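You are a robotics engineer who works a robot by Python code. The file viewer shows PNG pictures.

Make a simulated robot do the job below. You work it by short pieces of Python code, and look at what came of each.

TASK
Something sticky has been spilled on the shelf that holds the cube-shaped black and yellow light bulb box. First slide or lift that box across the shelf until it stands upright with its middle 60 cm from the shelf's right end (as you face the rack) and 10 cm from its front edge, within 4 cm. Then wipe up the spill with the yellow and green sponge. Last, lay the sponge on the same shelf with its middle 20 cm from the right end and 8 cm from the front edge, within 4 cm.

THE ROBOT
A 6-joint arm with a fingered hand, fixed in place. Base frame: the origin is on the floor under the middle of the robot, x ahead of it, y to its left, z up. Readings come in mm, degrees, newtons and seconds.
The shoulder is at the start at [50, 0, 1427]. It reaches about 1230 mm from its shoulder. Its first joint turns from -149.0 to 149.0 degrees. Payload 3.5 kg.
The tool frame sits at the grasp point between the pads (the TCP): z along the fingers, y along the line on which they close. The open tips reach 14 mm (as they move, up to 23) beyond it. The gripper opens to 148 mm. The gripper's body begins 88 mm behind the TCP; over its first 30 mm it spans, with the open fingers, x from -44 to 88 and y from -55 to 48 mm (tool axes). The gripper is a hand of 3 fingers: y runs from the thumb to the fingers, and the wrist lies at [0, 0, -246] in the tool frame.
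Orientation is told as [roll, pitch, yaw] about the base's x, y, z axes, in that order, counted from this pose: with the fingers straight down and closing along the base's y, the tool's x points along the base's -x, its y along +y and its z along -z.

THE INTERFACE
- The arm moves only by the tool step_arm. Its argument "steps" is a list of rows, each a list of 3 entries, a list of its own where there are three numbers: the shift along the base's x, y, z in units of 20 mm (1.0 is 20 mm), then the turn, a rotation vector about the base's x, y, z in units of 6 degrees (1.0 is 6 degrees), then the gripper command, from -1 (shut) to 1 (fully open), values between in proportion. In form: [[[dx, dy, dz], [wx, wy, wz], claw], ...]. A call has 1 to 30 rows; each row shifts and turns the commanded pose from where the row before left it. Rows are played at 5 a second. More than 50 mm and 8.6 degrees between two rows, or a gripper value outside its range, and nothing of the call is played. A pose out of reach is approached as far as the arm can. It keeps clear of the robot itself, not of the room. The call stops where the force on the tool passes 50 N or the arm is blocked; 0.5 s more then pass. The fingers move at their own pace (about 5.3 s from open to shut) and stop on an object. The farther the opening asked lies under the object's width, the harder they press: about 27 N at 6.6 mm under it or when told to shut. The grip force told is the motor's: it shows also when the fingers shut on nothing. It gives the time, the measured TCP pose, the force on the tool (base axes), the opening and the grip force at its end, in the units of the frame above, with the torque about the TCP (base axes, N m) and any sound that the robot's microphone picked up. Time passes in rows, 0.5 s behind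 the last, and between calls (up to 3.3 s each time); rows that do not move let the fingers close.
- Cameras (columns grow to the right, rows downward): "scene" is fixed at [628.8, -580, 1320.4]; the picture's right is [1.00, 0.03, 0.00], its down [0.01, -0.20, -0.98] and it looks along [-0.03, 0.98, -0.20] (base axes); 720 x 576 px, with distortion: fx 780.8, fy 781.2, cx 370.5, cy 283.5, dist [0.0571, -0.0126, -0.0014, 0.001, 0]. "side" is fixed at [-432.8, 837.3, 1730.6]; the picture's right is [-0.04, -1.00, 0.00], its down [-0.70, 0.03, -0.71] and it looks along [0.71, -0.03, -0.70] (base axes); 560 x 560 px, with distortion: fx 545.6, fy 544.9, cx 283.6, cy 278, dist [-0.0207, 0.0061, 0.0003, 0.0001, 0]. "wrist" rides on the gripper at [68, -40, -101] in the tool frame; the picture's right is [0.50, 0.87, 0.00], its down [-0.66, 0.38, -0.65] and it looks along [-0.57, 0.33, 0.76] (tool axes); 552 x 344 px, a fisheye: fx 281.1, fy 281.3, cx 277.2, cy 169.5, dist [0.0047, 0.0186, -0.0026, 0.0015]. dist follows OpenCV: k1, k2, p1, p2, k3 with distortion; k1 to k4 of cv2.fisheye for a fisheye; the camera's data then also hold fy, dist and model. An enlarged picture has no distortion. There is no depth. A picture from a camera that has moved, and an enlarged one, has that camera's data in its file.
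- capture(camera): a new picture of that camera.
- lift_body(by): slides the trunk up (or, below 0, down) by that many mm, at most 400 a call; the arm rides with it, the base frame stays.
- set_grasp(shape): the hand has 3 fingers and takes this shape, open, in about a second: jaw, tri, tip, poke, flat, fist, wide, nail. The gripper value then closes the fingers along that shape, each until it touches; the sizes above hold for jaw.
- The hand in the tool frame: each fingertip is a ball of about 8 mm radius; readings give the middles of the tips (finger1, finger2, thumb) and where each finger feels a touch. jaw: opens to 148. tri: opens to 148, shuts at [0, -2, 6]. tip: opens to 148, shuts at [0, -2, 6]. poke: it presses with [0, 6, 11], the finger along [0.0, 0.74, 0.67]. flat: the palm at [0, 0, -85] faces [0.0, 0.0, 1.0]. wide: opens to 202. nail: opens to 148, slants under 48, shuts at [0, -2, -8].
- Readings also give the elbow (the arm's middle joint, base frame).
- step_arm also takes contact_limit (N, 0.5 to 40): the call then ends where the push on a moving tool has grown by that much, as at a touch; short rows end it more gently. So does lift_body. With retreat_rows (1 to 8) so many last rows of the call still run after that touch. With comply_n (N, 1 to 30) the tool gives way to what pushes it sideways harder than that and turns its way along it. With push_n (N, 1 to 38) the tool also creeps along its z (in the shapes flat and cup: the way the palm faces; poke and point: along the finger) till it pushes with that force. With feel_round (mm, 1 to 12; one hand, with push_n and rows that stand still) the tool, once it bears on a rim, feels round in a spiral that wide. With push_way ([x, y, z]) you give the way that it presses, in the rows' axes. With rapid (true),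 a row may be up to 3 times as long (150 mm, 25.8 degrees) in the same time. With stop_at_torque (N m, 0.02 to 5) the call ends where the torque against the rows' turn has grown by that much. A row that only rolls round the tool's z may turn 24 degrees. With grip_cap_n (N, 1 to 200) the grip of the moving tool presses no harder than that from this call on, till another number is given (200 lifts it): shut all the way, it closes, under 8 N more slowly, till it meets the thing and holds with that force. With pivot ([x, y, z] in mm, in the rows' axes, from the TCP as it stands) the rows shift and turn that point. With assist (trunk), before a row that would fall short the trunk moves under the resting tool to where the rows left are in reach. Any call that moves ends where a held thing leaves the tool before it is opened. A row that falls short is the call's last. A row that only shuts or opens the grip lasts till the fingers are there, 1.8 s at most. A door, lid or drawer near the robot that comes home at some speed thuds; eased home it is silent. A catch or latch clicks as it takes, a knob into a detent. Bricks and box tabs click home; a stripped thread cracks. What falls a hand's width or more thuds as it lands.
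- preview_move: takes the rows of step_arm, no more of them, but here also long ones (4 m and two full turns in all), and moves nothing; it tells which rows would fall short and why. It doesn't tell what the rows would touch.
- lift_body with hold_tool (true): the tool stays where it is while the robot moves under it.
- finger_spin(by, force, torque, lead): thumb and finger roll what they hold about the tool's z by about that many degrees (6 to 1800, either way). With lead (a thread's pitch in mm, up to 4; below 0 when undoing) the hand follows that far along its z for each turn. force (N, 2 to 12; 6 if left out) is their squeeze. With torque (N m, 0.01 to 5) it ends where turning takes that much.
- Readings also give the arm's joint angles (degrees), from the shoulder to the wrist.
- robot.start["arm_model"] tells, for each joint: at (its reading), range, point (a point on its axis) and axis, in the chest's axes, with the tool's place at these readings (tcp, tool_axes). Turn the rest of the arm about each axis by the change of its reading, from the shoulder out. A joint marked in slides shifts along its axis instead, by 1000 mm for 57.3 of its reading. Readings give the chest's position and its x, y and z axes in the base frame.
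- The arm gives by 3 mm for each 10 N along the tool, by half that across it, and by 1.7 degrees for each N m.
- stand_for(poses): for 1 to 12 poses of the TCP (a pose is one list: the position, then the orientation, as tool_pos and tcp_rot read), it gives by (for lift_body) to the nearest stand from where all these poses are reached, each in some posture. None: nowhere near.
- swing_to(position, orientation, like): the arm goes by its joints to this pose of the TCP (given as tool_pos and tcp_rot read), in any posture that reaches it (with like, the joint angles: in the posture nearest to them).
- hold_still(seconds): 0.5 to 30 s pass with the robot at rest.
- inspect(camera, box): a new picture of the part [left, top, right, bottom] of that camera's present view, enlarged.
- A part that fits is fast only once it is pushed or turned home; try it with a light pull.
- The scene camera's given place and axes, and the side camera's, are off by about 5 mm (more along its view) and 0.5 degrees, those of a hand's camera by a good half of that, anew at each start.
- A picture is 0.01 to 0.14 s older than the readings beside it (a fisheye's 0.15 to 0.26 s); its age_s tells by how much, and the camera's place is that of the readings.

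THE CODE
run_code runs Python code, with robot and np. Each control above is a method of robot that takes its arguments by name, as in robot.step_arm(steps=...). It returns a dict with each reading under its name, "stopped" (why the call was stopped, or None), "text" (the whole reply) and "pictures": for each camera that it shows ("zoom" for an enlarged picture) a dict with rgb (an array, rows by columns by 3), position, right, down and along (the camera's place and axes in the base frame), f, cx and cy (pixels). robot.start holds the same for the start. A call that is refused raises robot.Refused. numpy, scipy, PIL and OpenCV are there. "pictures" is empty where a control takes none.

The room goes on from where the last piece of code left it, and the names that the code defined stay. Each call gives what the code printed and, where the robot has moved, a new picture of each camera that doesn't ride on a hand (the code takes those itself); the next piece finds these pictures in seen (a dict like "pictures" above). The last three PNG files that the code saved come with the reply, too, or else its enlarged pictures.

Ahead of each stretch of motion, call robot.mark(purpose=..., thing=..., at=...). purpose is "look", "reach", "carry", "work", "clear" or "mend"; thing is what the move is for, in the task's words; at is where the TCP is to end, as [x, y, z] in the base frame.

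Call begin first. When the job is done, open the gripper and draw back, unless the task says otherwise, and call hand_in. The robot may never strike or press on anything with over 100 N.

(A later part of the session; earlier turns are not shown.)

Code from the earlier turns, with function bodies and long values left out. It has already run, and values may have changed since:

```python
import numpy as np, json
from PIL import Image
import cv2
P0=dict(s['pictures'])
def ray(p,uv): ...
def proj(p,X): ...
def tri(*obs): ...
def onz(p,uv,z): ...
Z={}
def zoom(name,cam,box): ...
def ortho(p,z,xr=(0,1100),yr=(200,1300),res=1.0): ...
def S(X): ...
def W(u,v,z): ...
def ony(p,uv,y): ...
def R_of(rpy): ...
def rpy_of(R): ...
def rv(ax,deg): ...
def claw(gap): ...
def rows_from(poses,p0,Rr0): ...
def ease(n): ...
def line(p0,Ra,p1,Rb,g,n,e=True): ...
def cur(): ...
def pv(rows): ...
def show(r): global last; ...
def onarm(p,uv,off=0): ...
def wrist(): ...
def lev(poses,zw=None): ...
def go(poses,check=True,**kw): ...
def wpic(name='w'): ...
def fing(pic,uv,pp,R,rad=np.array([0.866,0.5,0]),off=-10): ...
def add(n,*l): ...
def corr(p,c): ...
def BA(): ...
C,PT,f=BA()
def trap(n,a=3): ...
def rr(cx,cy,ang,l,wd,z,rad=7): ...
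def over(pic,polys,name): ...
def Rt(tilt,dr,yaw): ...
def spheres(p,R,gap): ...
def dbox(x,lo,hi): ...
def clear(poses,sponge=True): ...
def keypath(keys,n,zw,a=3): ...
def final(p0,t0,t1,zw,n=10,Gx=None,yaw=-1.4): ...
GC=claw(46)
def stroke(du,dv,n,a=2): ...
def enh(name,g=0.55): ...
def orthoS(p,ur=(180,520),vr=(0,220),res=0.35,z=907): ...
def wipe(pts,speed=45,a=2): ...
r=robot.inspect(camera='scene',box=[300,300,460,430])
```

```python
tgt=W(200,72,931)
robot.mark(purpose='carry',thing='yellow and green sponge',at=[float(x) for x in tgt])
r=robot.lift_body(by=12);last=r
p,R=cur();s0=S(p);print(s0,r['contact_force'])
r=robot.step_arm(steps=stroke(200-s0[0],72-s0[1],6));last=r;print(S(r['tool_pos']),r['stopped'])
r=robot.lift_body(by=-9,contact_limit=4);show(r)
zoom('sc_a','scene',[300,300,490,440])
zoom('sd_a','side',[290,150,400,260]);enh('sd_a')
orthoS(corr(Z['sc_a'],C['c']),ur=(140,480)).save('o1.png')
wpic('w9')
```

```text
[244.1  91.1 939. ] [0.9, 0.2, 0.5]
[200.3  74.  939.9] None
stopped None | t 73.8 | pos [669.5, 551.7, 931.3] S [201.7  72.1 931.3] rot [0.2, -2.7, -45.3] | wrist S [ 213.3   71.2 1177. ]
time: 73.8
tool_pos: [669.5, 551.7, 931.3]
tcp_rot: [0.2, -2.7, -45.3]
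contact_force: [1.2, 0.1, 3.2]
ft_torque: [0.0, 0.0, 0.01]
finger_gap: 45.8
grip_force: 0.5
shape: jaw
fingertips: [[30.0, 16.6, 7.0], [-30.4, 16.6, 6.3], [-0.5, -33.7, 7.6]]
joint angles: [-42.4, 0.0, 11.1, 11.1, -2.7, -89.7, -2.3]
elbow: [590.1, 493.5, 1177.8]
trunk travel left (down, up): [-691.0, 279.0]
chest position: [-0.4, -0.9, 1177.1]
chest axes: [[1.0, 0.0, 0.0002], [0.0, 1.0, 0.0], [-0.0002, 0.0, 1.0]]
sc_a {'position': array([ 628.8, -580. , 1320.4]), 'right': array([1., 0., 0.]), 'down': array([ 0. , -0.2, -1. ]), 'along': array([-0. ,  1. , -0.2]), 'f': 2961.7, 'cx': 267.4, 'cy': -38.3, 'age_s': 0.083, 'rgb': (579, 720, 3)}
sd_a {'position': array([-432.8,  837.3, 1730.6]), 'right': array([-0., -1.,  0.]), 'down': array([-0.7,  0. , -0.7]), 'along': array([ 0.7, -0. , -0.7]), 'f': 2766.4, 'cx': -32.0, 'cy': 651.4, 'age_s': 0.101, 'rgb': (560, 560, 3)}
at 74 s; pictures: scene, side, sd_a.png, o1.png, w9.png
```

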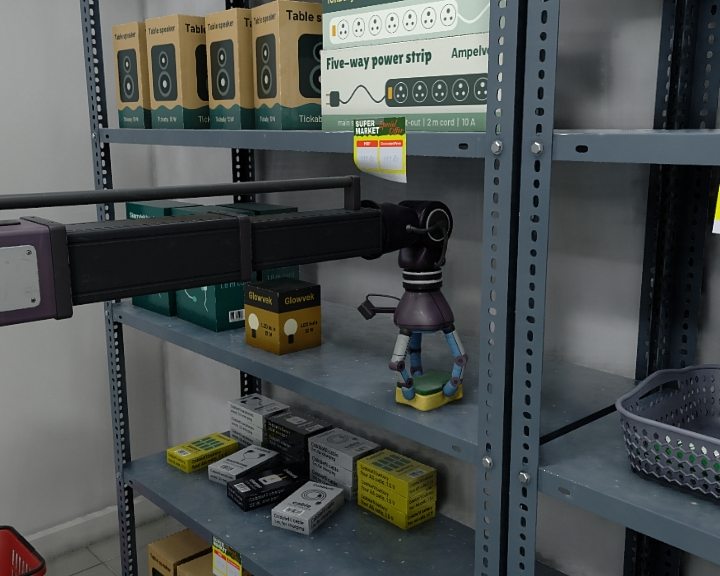

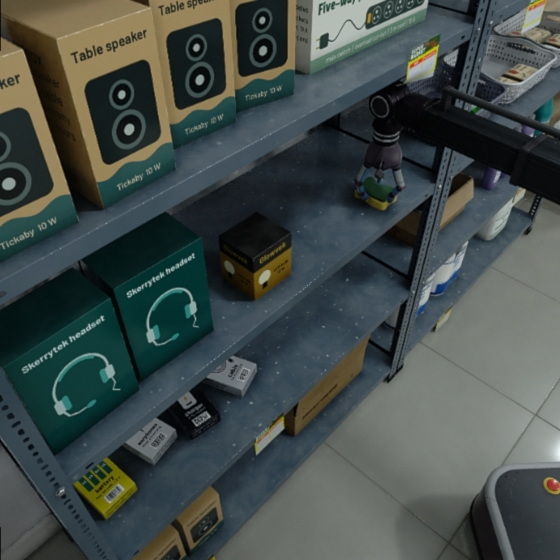

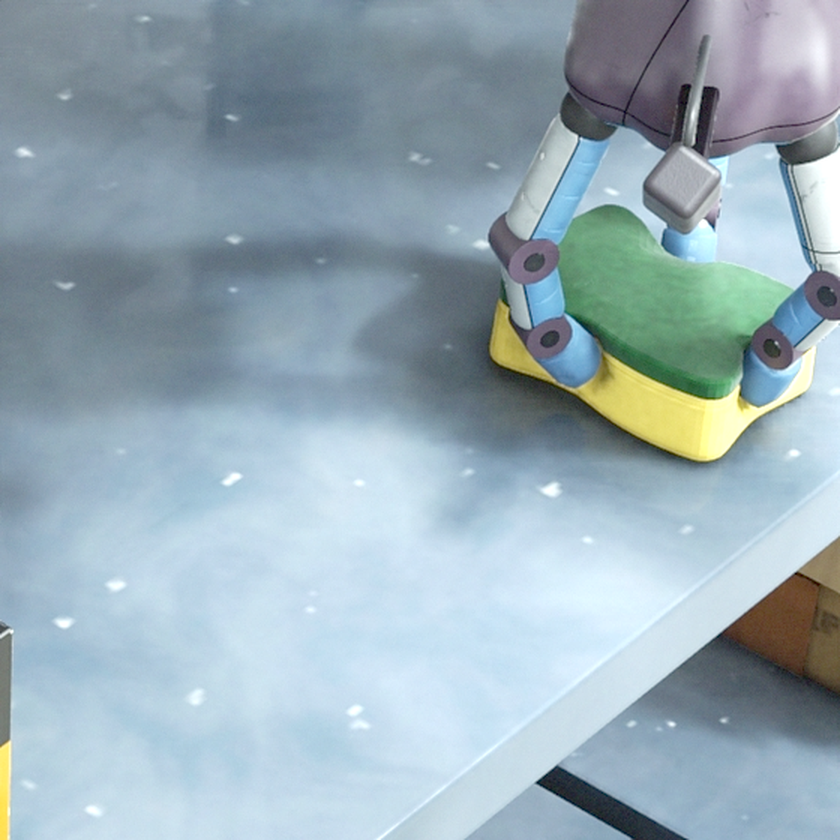

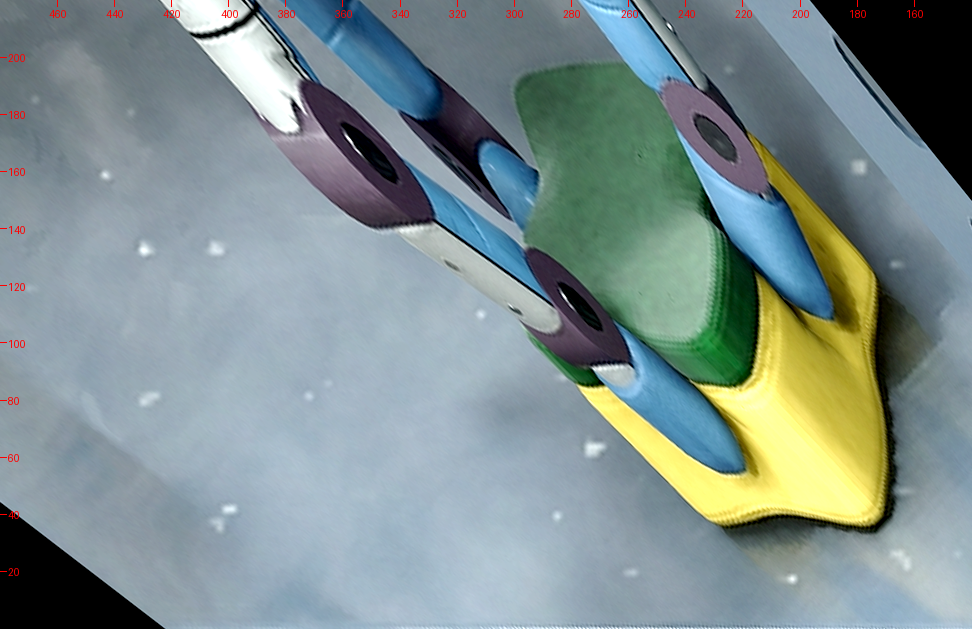

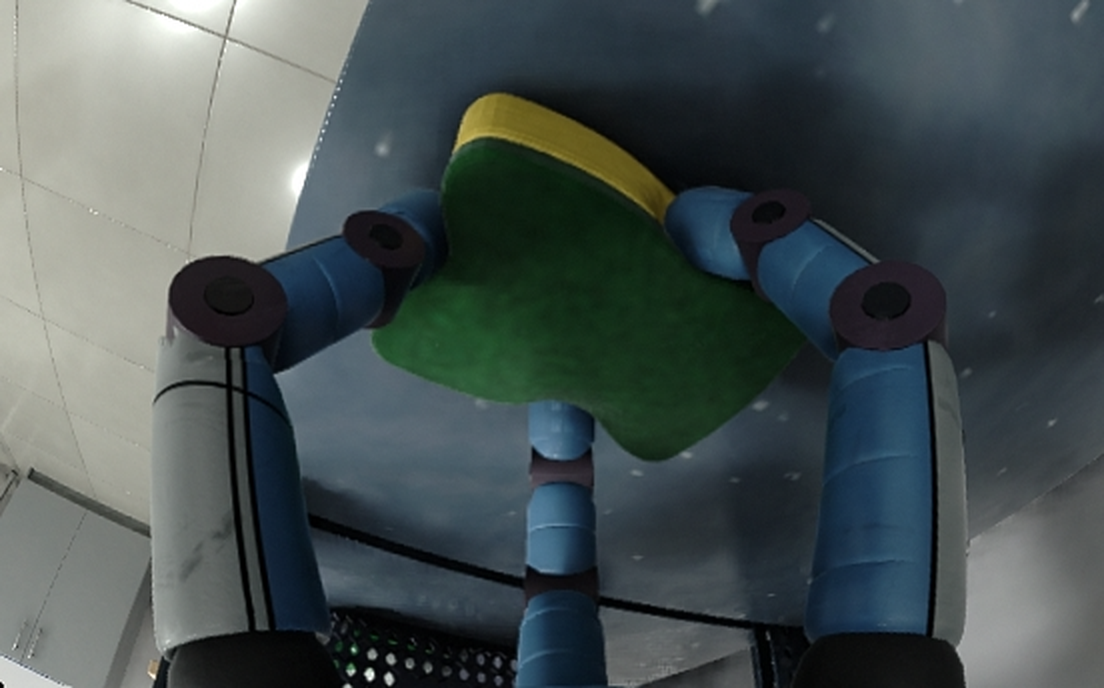

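```python
zoom('sd_b','side',[260,120,430,290]);enh('sd_b')
zoom('sd_c','side',[170,170,340,340]);enh('sd_c')
zoom('sc_b','scene',[230,290,420,420]);enh('sc_b',0.8)
```

```text
sd_b {'position': array([-432.8,  837.3, 1730.6]), 'right': array([-0., -1.,  0.]), 'down': array([-0.7,  0. , -0.7]), 'along': array([ 0.7, -0. , -0.7]), 'f': 1789.5, 'cx': 77.9, 'cy': 520.4, 'age_s': 0.101, 'rgb': (560, 560, 3)}
sd_c {'position': array([-432.8,  837.3, 1730.6]), 'right': array([-0., -1.,  0.]), 'down': array([-0.7,  0. , -0.7]), 'along': array([ 0.7, -0. , -0.7]), 'f': 1792.0, 'cx': 374.2, 'cy': 355.7, 'age_s': 0.101, 'rgb': (560, 560, 3)}
sc_b {'position': array([ 628.8, -580. , 1320.4]), 'right': array([1., 0., 0.]), 'down': array([ 0. , -0.2, -1. ]), 'along': array([-0. ,  1. , -0.2]), 'f': 2961.7, 'cx': 532.1, 'cy': 18.4, 'age_s': 0.083, 'rgb': (579, 720, 3)}
at 74 s; pictures: sd_b.png, sd_c.png, sc_b.png
```

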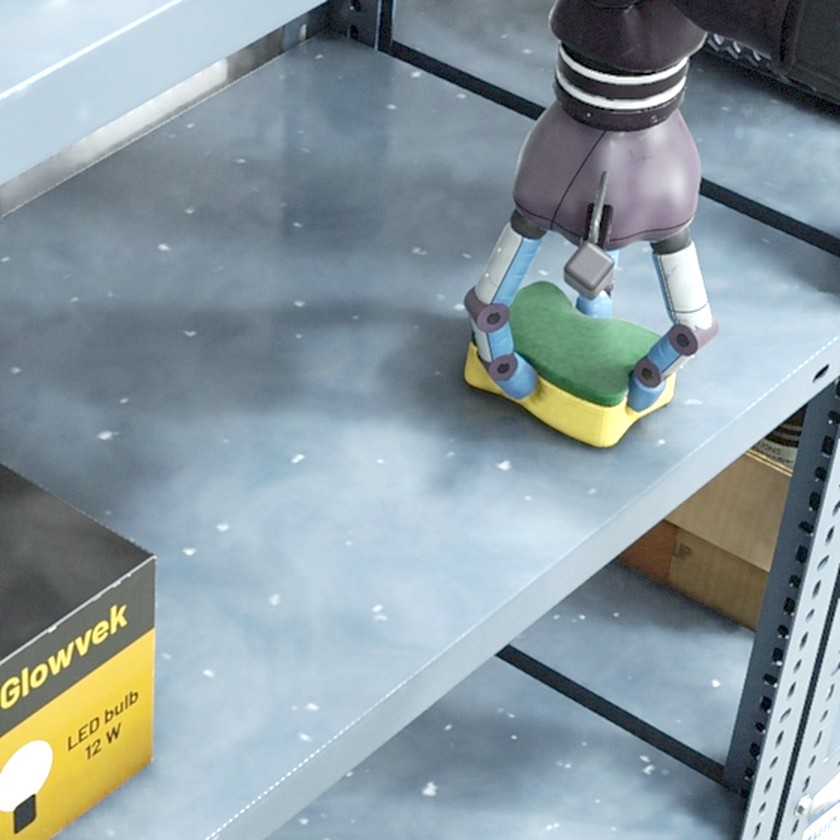

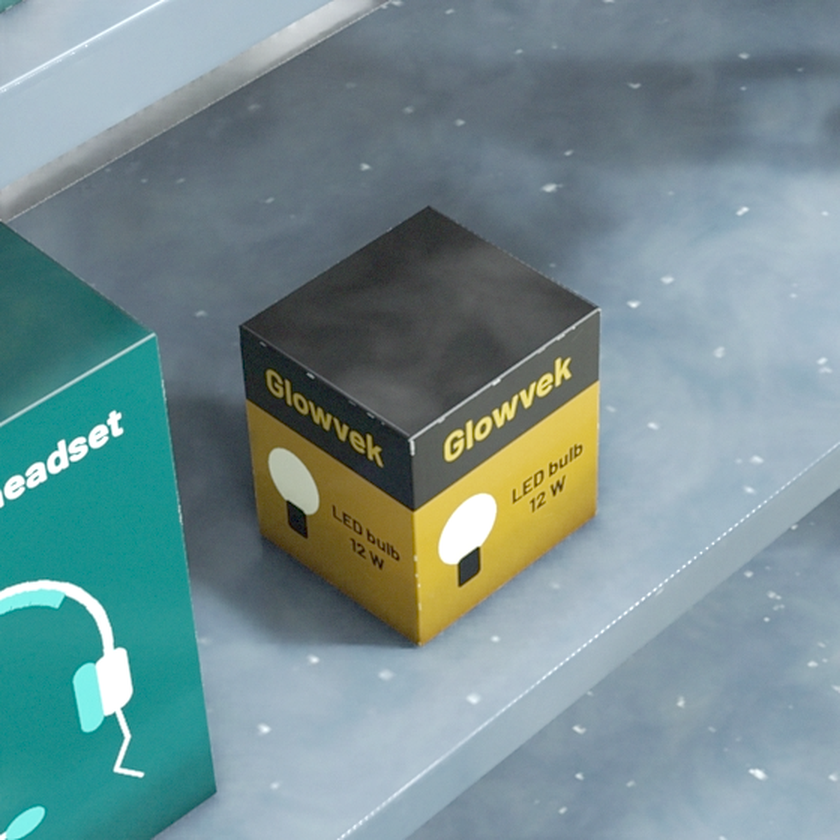

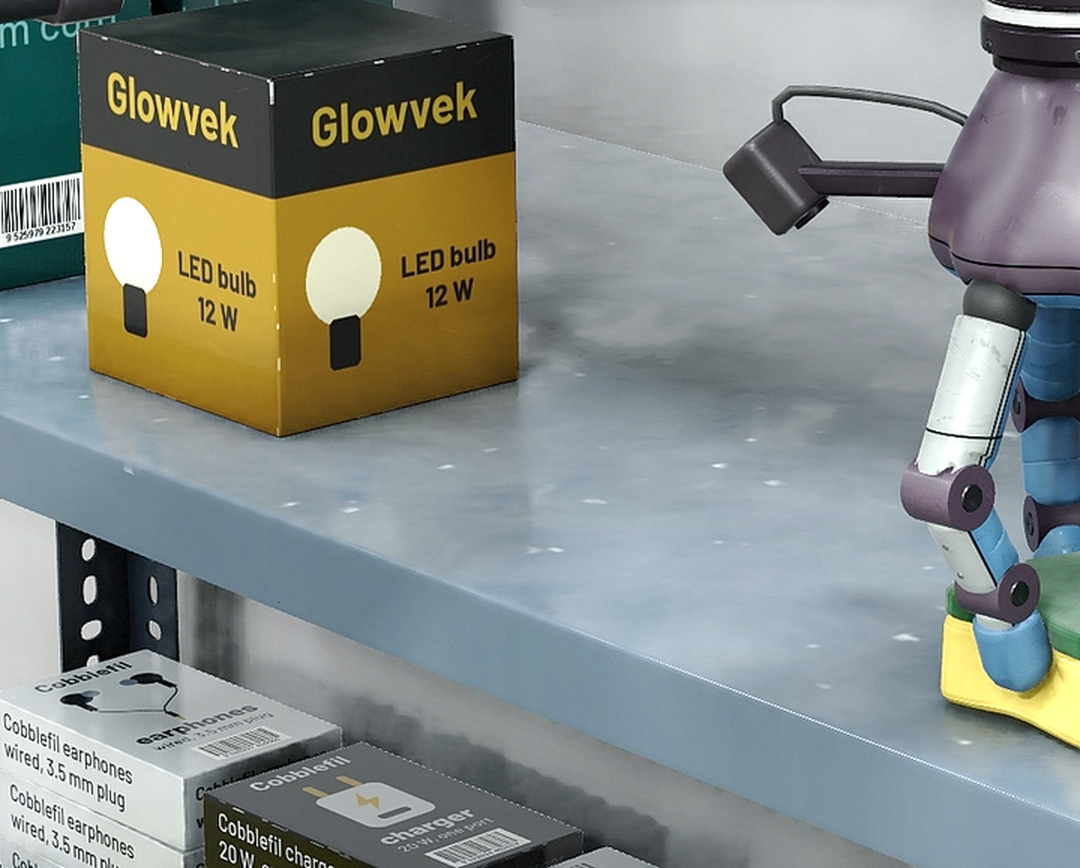

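```python
tgt=W(202,-170,931)
robot.mark(purpose='clear',thing='yellow and green sponge',at=[float(x) for x in tgt])
GC=1.0
r=robot.step_arm(steps=[[[0,0,0],[0,0,0],1.0]]);show(r)
wpic('w10')
if r['finger_gap']>98:
    r=robot.step_arm(steps=stroke(0,-242,13,4));show(r)
zoom('sc_a','scene',[330,330,490,440])
zoom('sd_a','side',[320,150,420,250])
```

```text
stopped None | t 75.0 | pos [670.0, 551.9, 930.3] S [201.5  72.5 930.3] rot [0.1, -2.7, -45.3] | wrist S [ 213.1   72.1 1176. ]
time: 75.0
tool_pos: [670.0, 551.9, 930.3]
tcp_rot: [0.1, -2.7, -45.3]
contact_force: [-0.3, 0.2, -0.4]
mean force: [0.05, 0.02, 0.95]
ft_torque: [0.02, -0.03, -0.02]
finger_gap: 147.3
grip_force: 0.0
shape: jaw
fingertips: [[71.0, 40.7, 6.3], [-70.9, 40.7, 6.2], [-0.1, -82.4, 6.2]]
joint angles: [-42.4, 0.0, 11.2, 11.2, -2.7, -89.8, -2.3]
elbow: [590.1, 492.6, 1175.7]
joints allow a turn about the tool's z of: [170.0, -170.0]
trunk travel left (down, up): [-691.0, 279.0]
chest position: [-0.9, 0.7, 1176.0]
chest axes: [[1.0, 0.0, 0.0], [0.0, 1.0, -0.0002], [0.0, 0.0002, 1.0]]
stopped None | t 78.0 | pos [499.9, 380.9, 930.6] S [ 199.6 -168.6  930.6] rot [0.2, -2.7, -45.3] | wrist S [ 211.2 -169.5 1176.3]
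time: 78.0
tool_pos: [499.9, 380.9, 930.6]
tcp_rot: [0.2, -2.7, -45.3]
contact_force: [0.8, 1.1, 0.4]
ft_torque: [0.02, -0.01, -0.01]
finger_gap: 147.3
grip_force: 0.1
shape: jaw
fingertips: [[71.0, 40.7, 6.3], [-70.9, 40.7, 6.2], [-0.1, -82.4, 6.2]]
joint angles: [-41.4, 0.0, 4.2, 4.2, -2.7, -89.7, -3.3]
elbow: [415.0, 323.1, 1174.7]
joints allow a turn about the tool's z of: [170.0, -160.0]
trunk travel left (down, up): [-691.0, 279.0]
chest position: [-1.0, 0.6, 1176.4]
chest axes: [[1.0, 0.0, 0.0001], [0.0, 1.0, -0.0001], [-0.0001, 0.0001, 1.0]]
sc_a {'position': array([ 628.8, -580. , 1320.4]), 'right': array([1., 0., 0.]), 'down': array([ 0. , -0.2, -1. ]), 'along': array([-0. ,  1. , -0.2]), 'f': 3518.8, 'cx': 182.3, 'cy': -167.2, 'age_s': 0.096, 'rgb': (579, 720, 3)}
sd_a {'position': array([-432.8,  837.3, 1730.6]), 'right': array([-0., -1.,  0.]), 'down': array([-0.7,  0. , -0.7]), 'along': array([ 0.7, -0. , -0.7]), 'f': 3041.7, 'cx': -202.9, 'cy': 716.2, 'age_s': 0.082, 'rgb': (560, 560, 3)}
at 78 s; pictures: scene, side, w10.png, sc_a.png, sd_a.png
```

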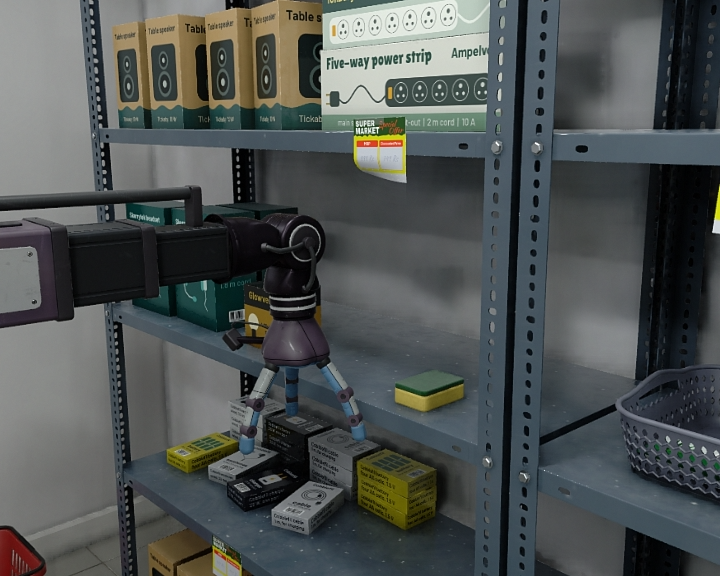

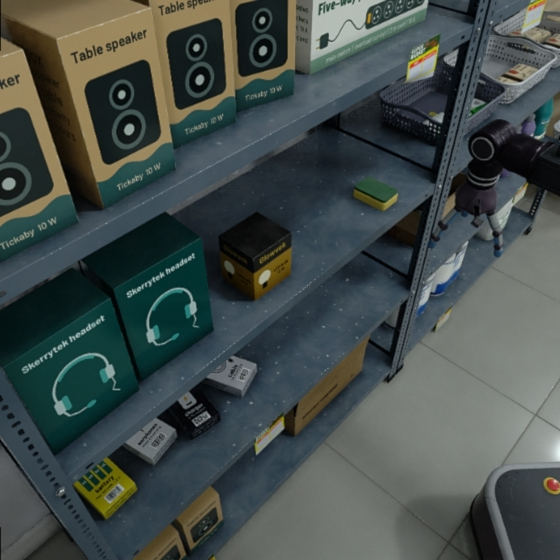

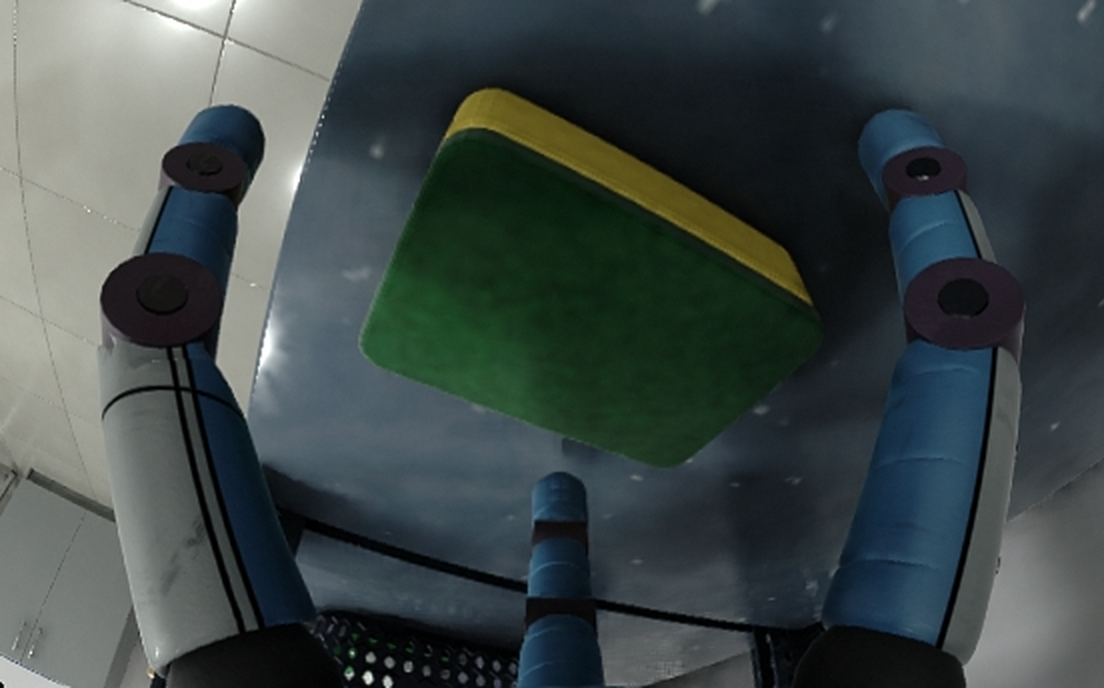

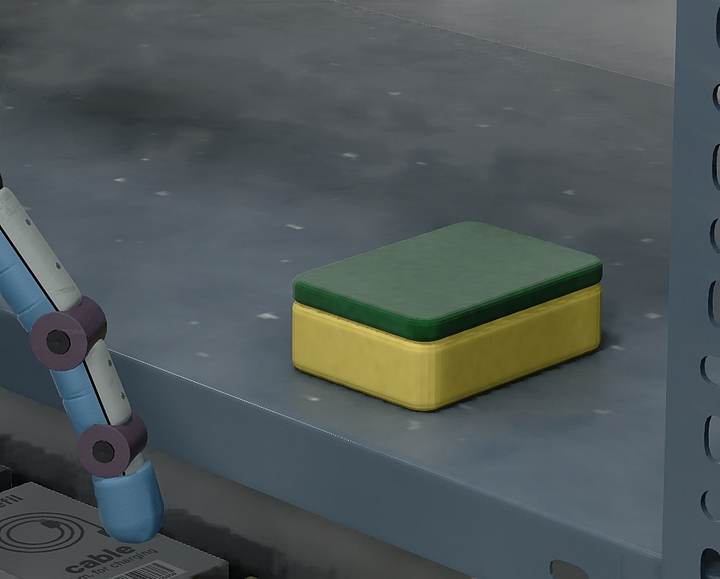

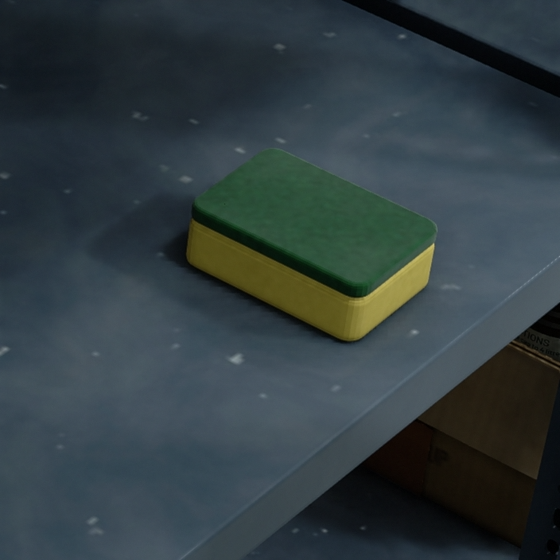

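```python
b=corr(Z['sd_a'],C['d'])
print('sponge',np.mean([S(onz(b,u,937)) for u in [(188,204),(272,145),(442,228),(360,290)]],0))
zoom('sd_f','side',[200,170,360,330]);b=corr(Z['sd_f'],C['d'])
over(b,[np.array([W(600+a*53.5,100+c*49.5,1025) for a,c in [(1,1),(1,-1),(-1,-1),(-1,1),(1,1)]])],'ov.png')
d=np.abs(cv2.GaussianBlur(seen['side']['rgb'].astype(np.float32),(0,0),1)-cv2.GaussianBlur(P0['side']['rgb'].astype(np.float32),(0,0),1)).sum(2)
Image.fromarray(np.clip(d*3,0,255).astype(np.uint8)).save('diff.png')
```

```text
sponge [199.7  79.6 937. ]
sd_f {'position': array([-432.8,  837.3, 1730.6]), 'right': array([-0., -1.,  0.]), 'down': array([-0.7,  0. , -0.7]), 'along': array([ 0.7, -0. , -0.7]), 'f': 1904.6, 'cx': 292.5, 'cy': 378.1, 'age_s': 0.082, 'rgb': (560, 560, 3)}
at 78 s; pictures: sd_f.png, ov.png, diff.png
```

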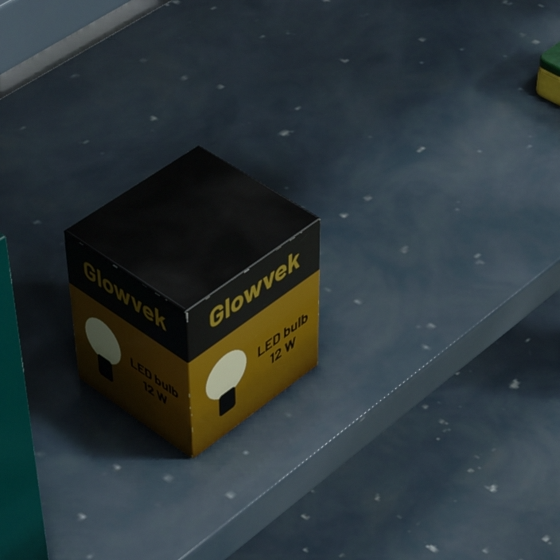

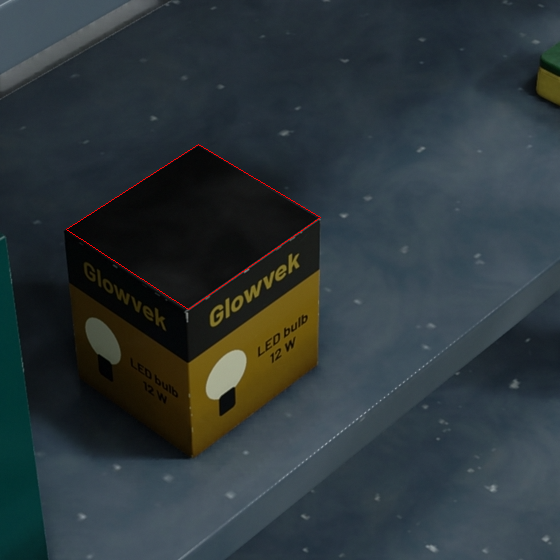

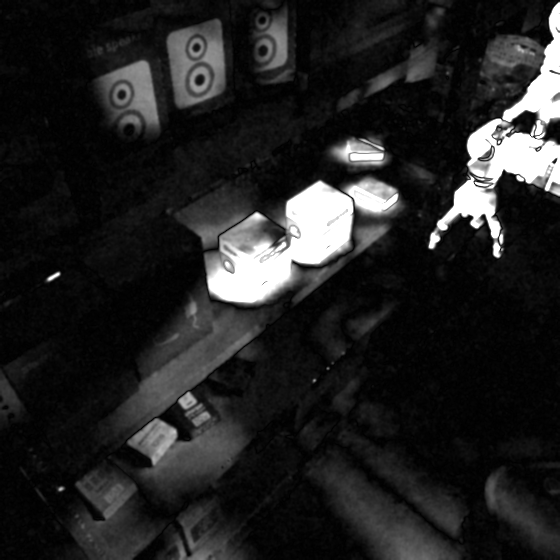

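Request:
hand_in()

```text
Handed in.
```

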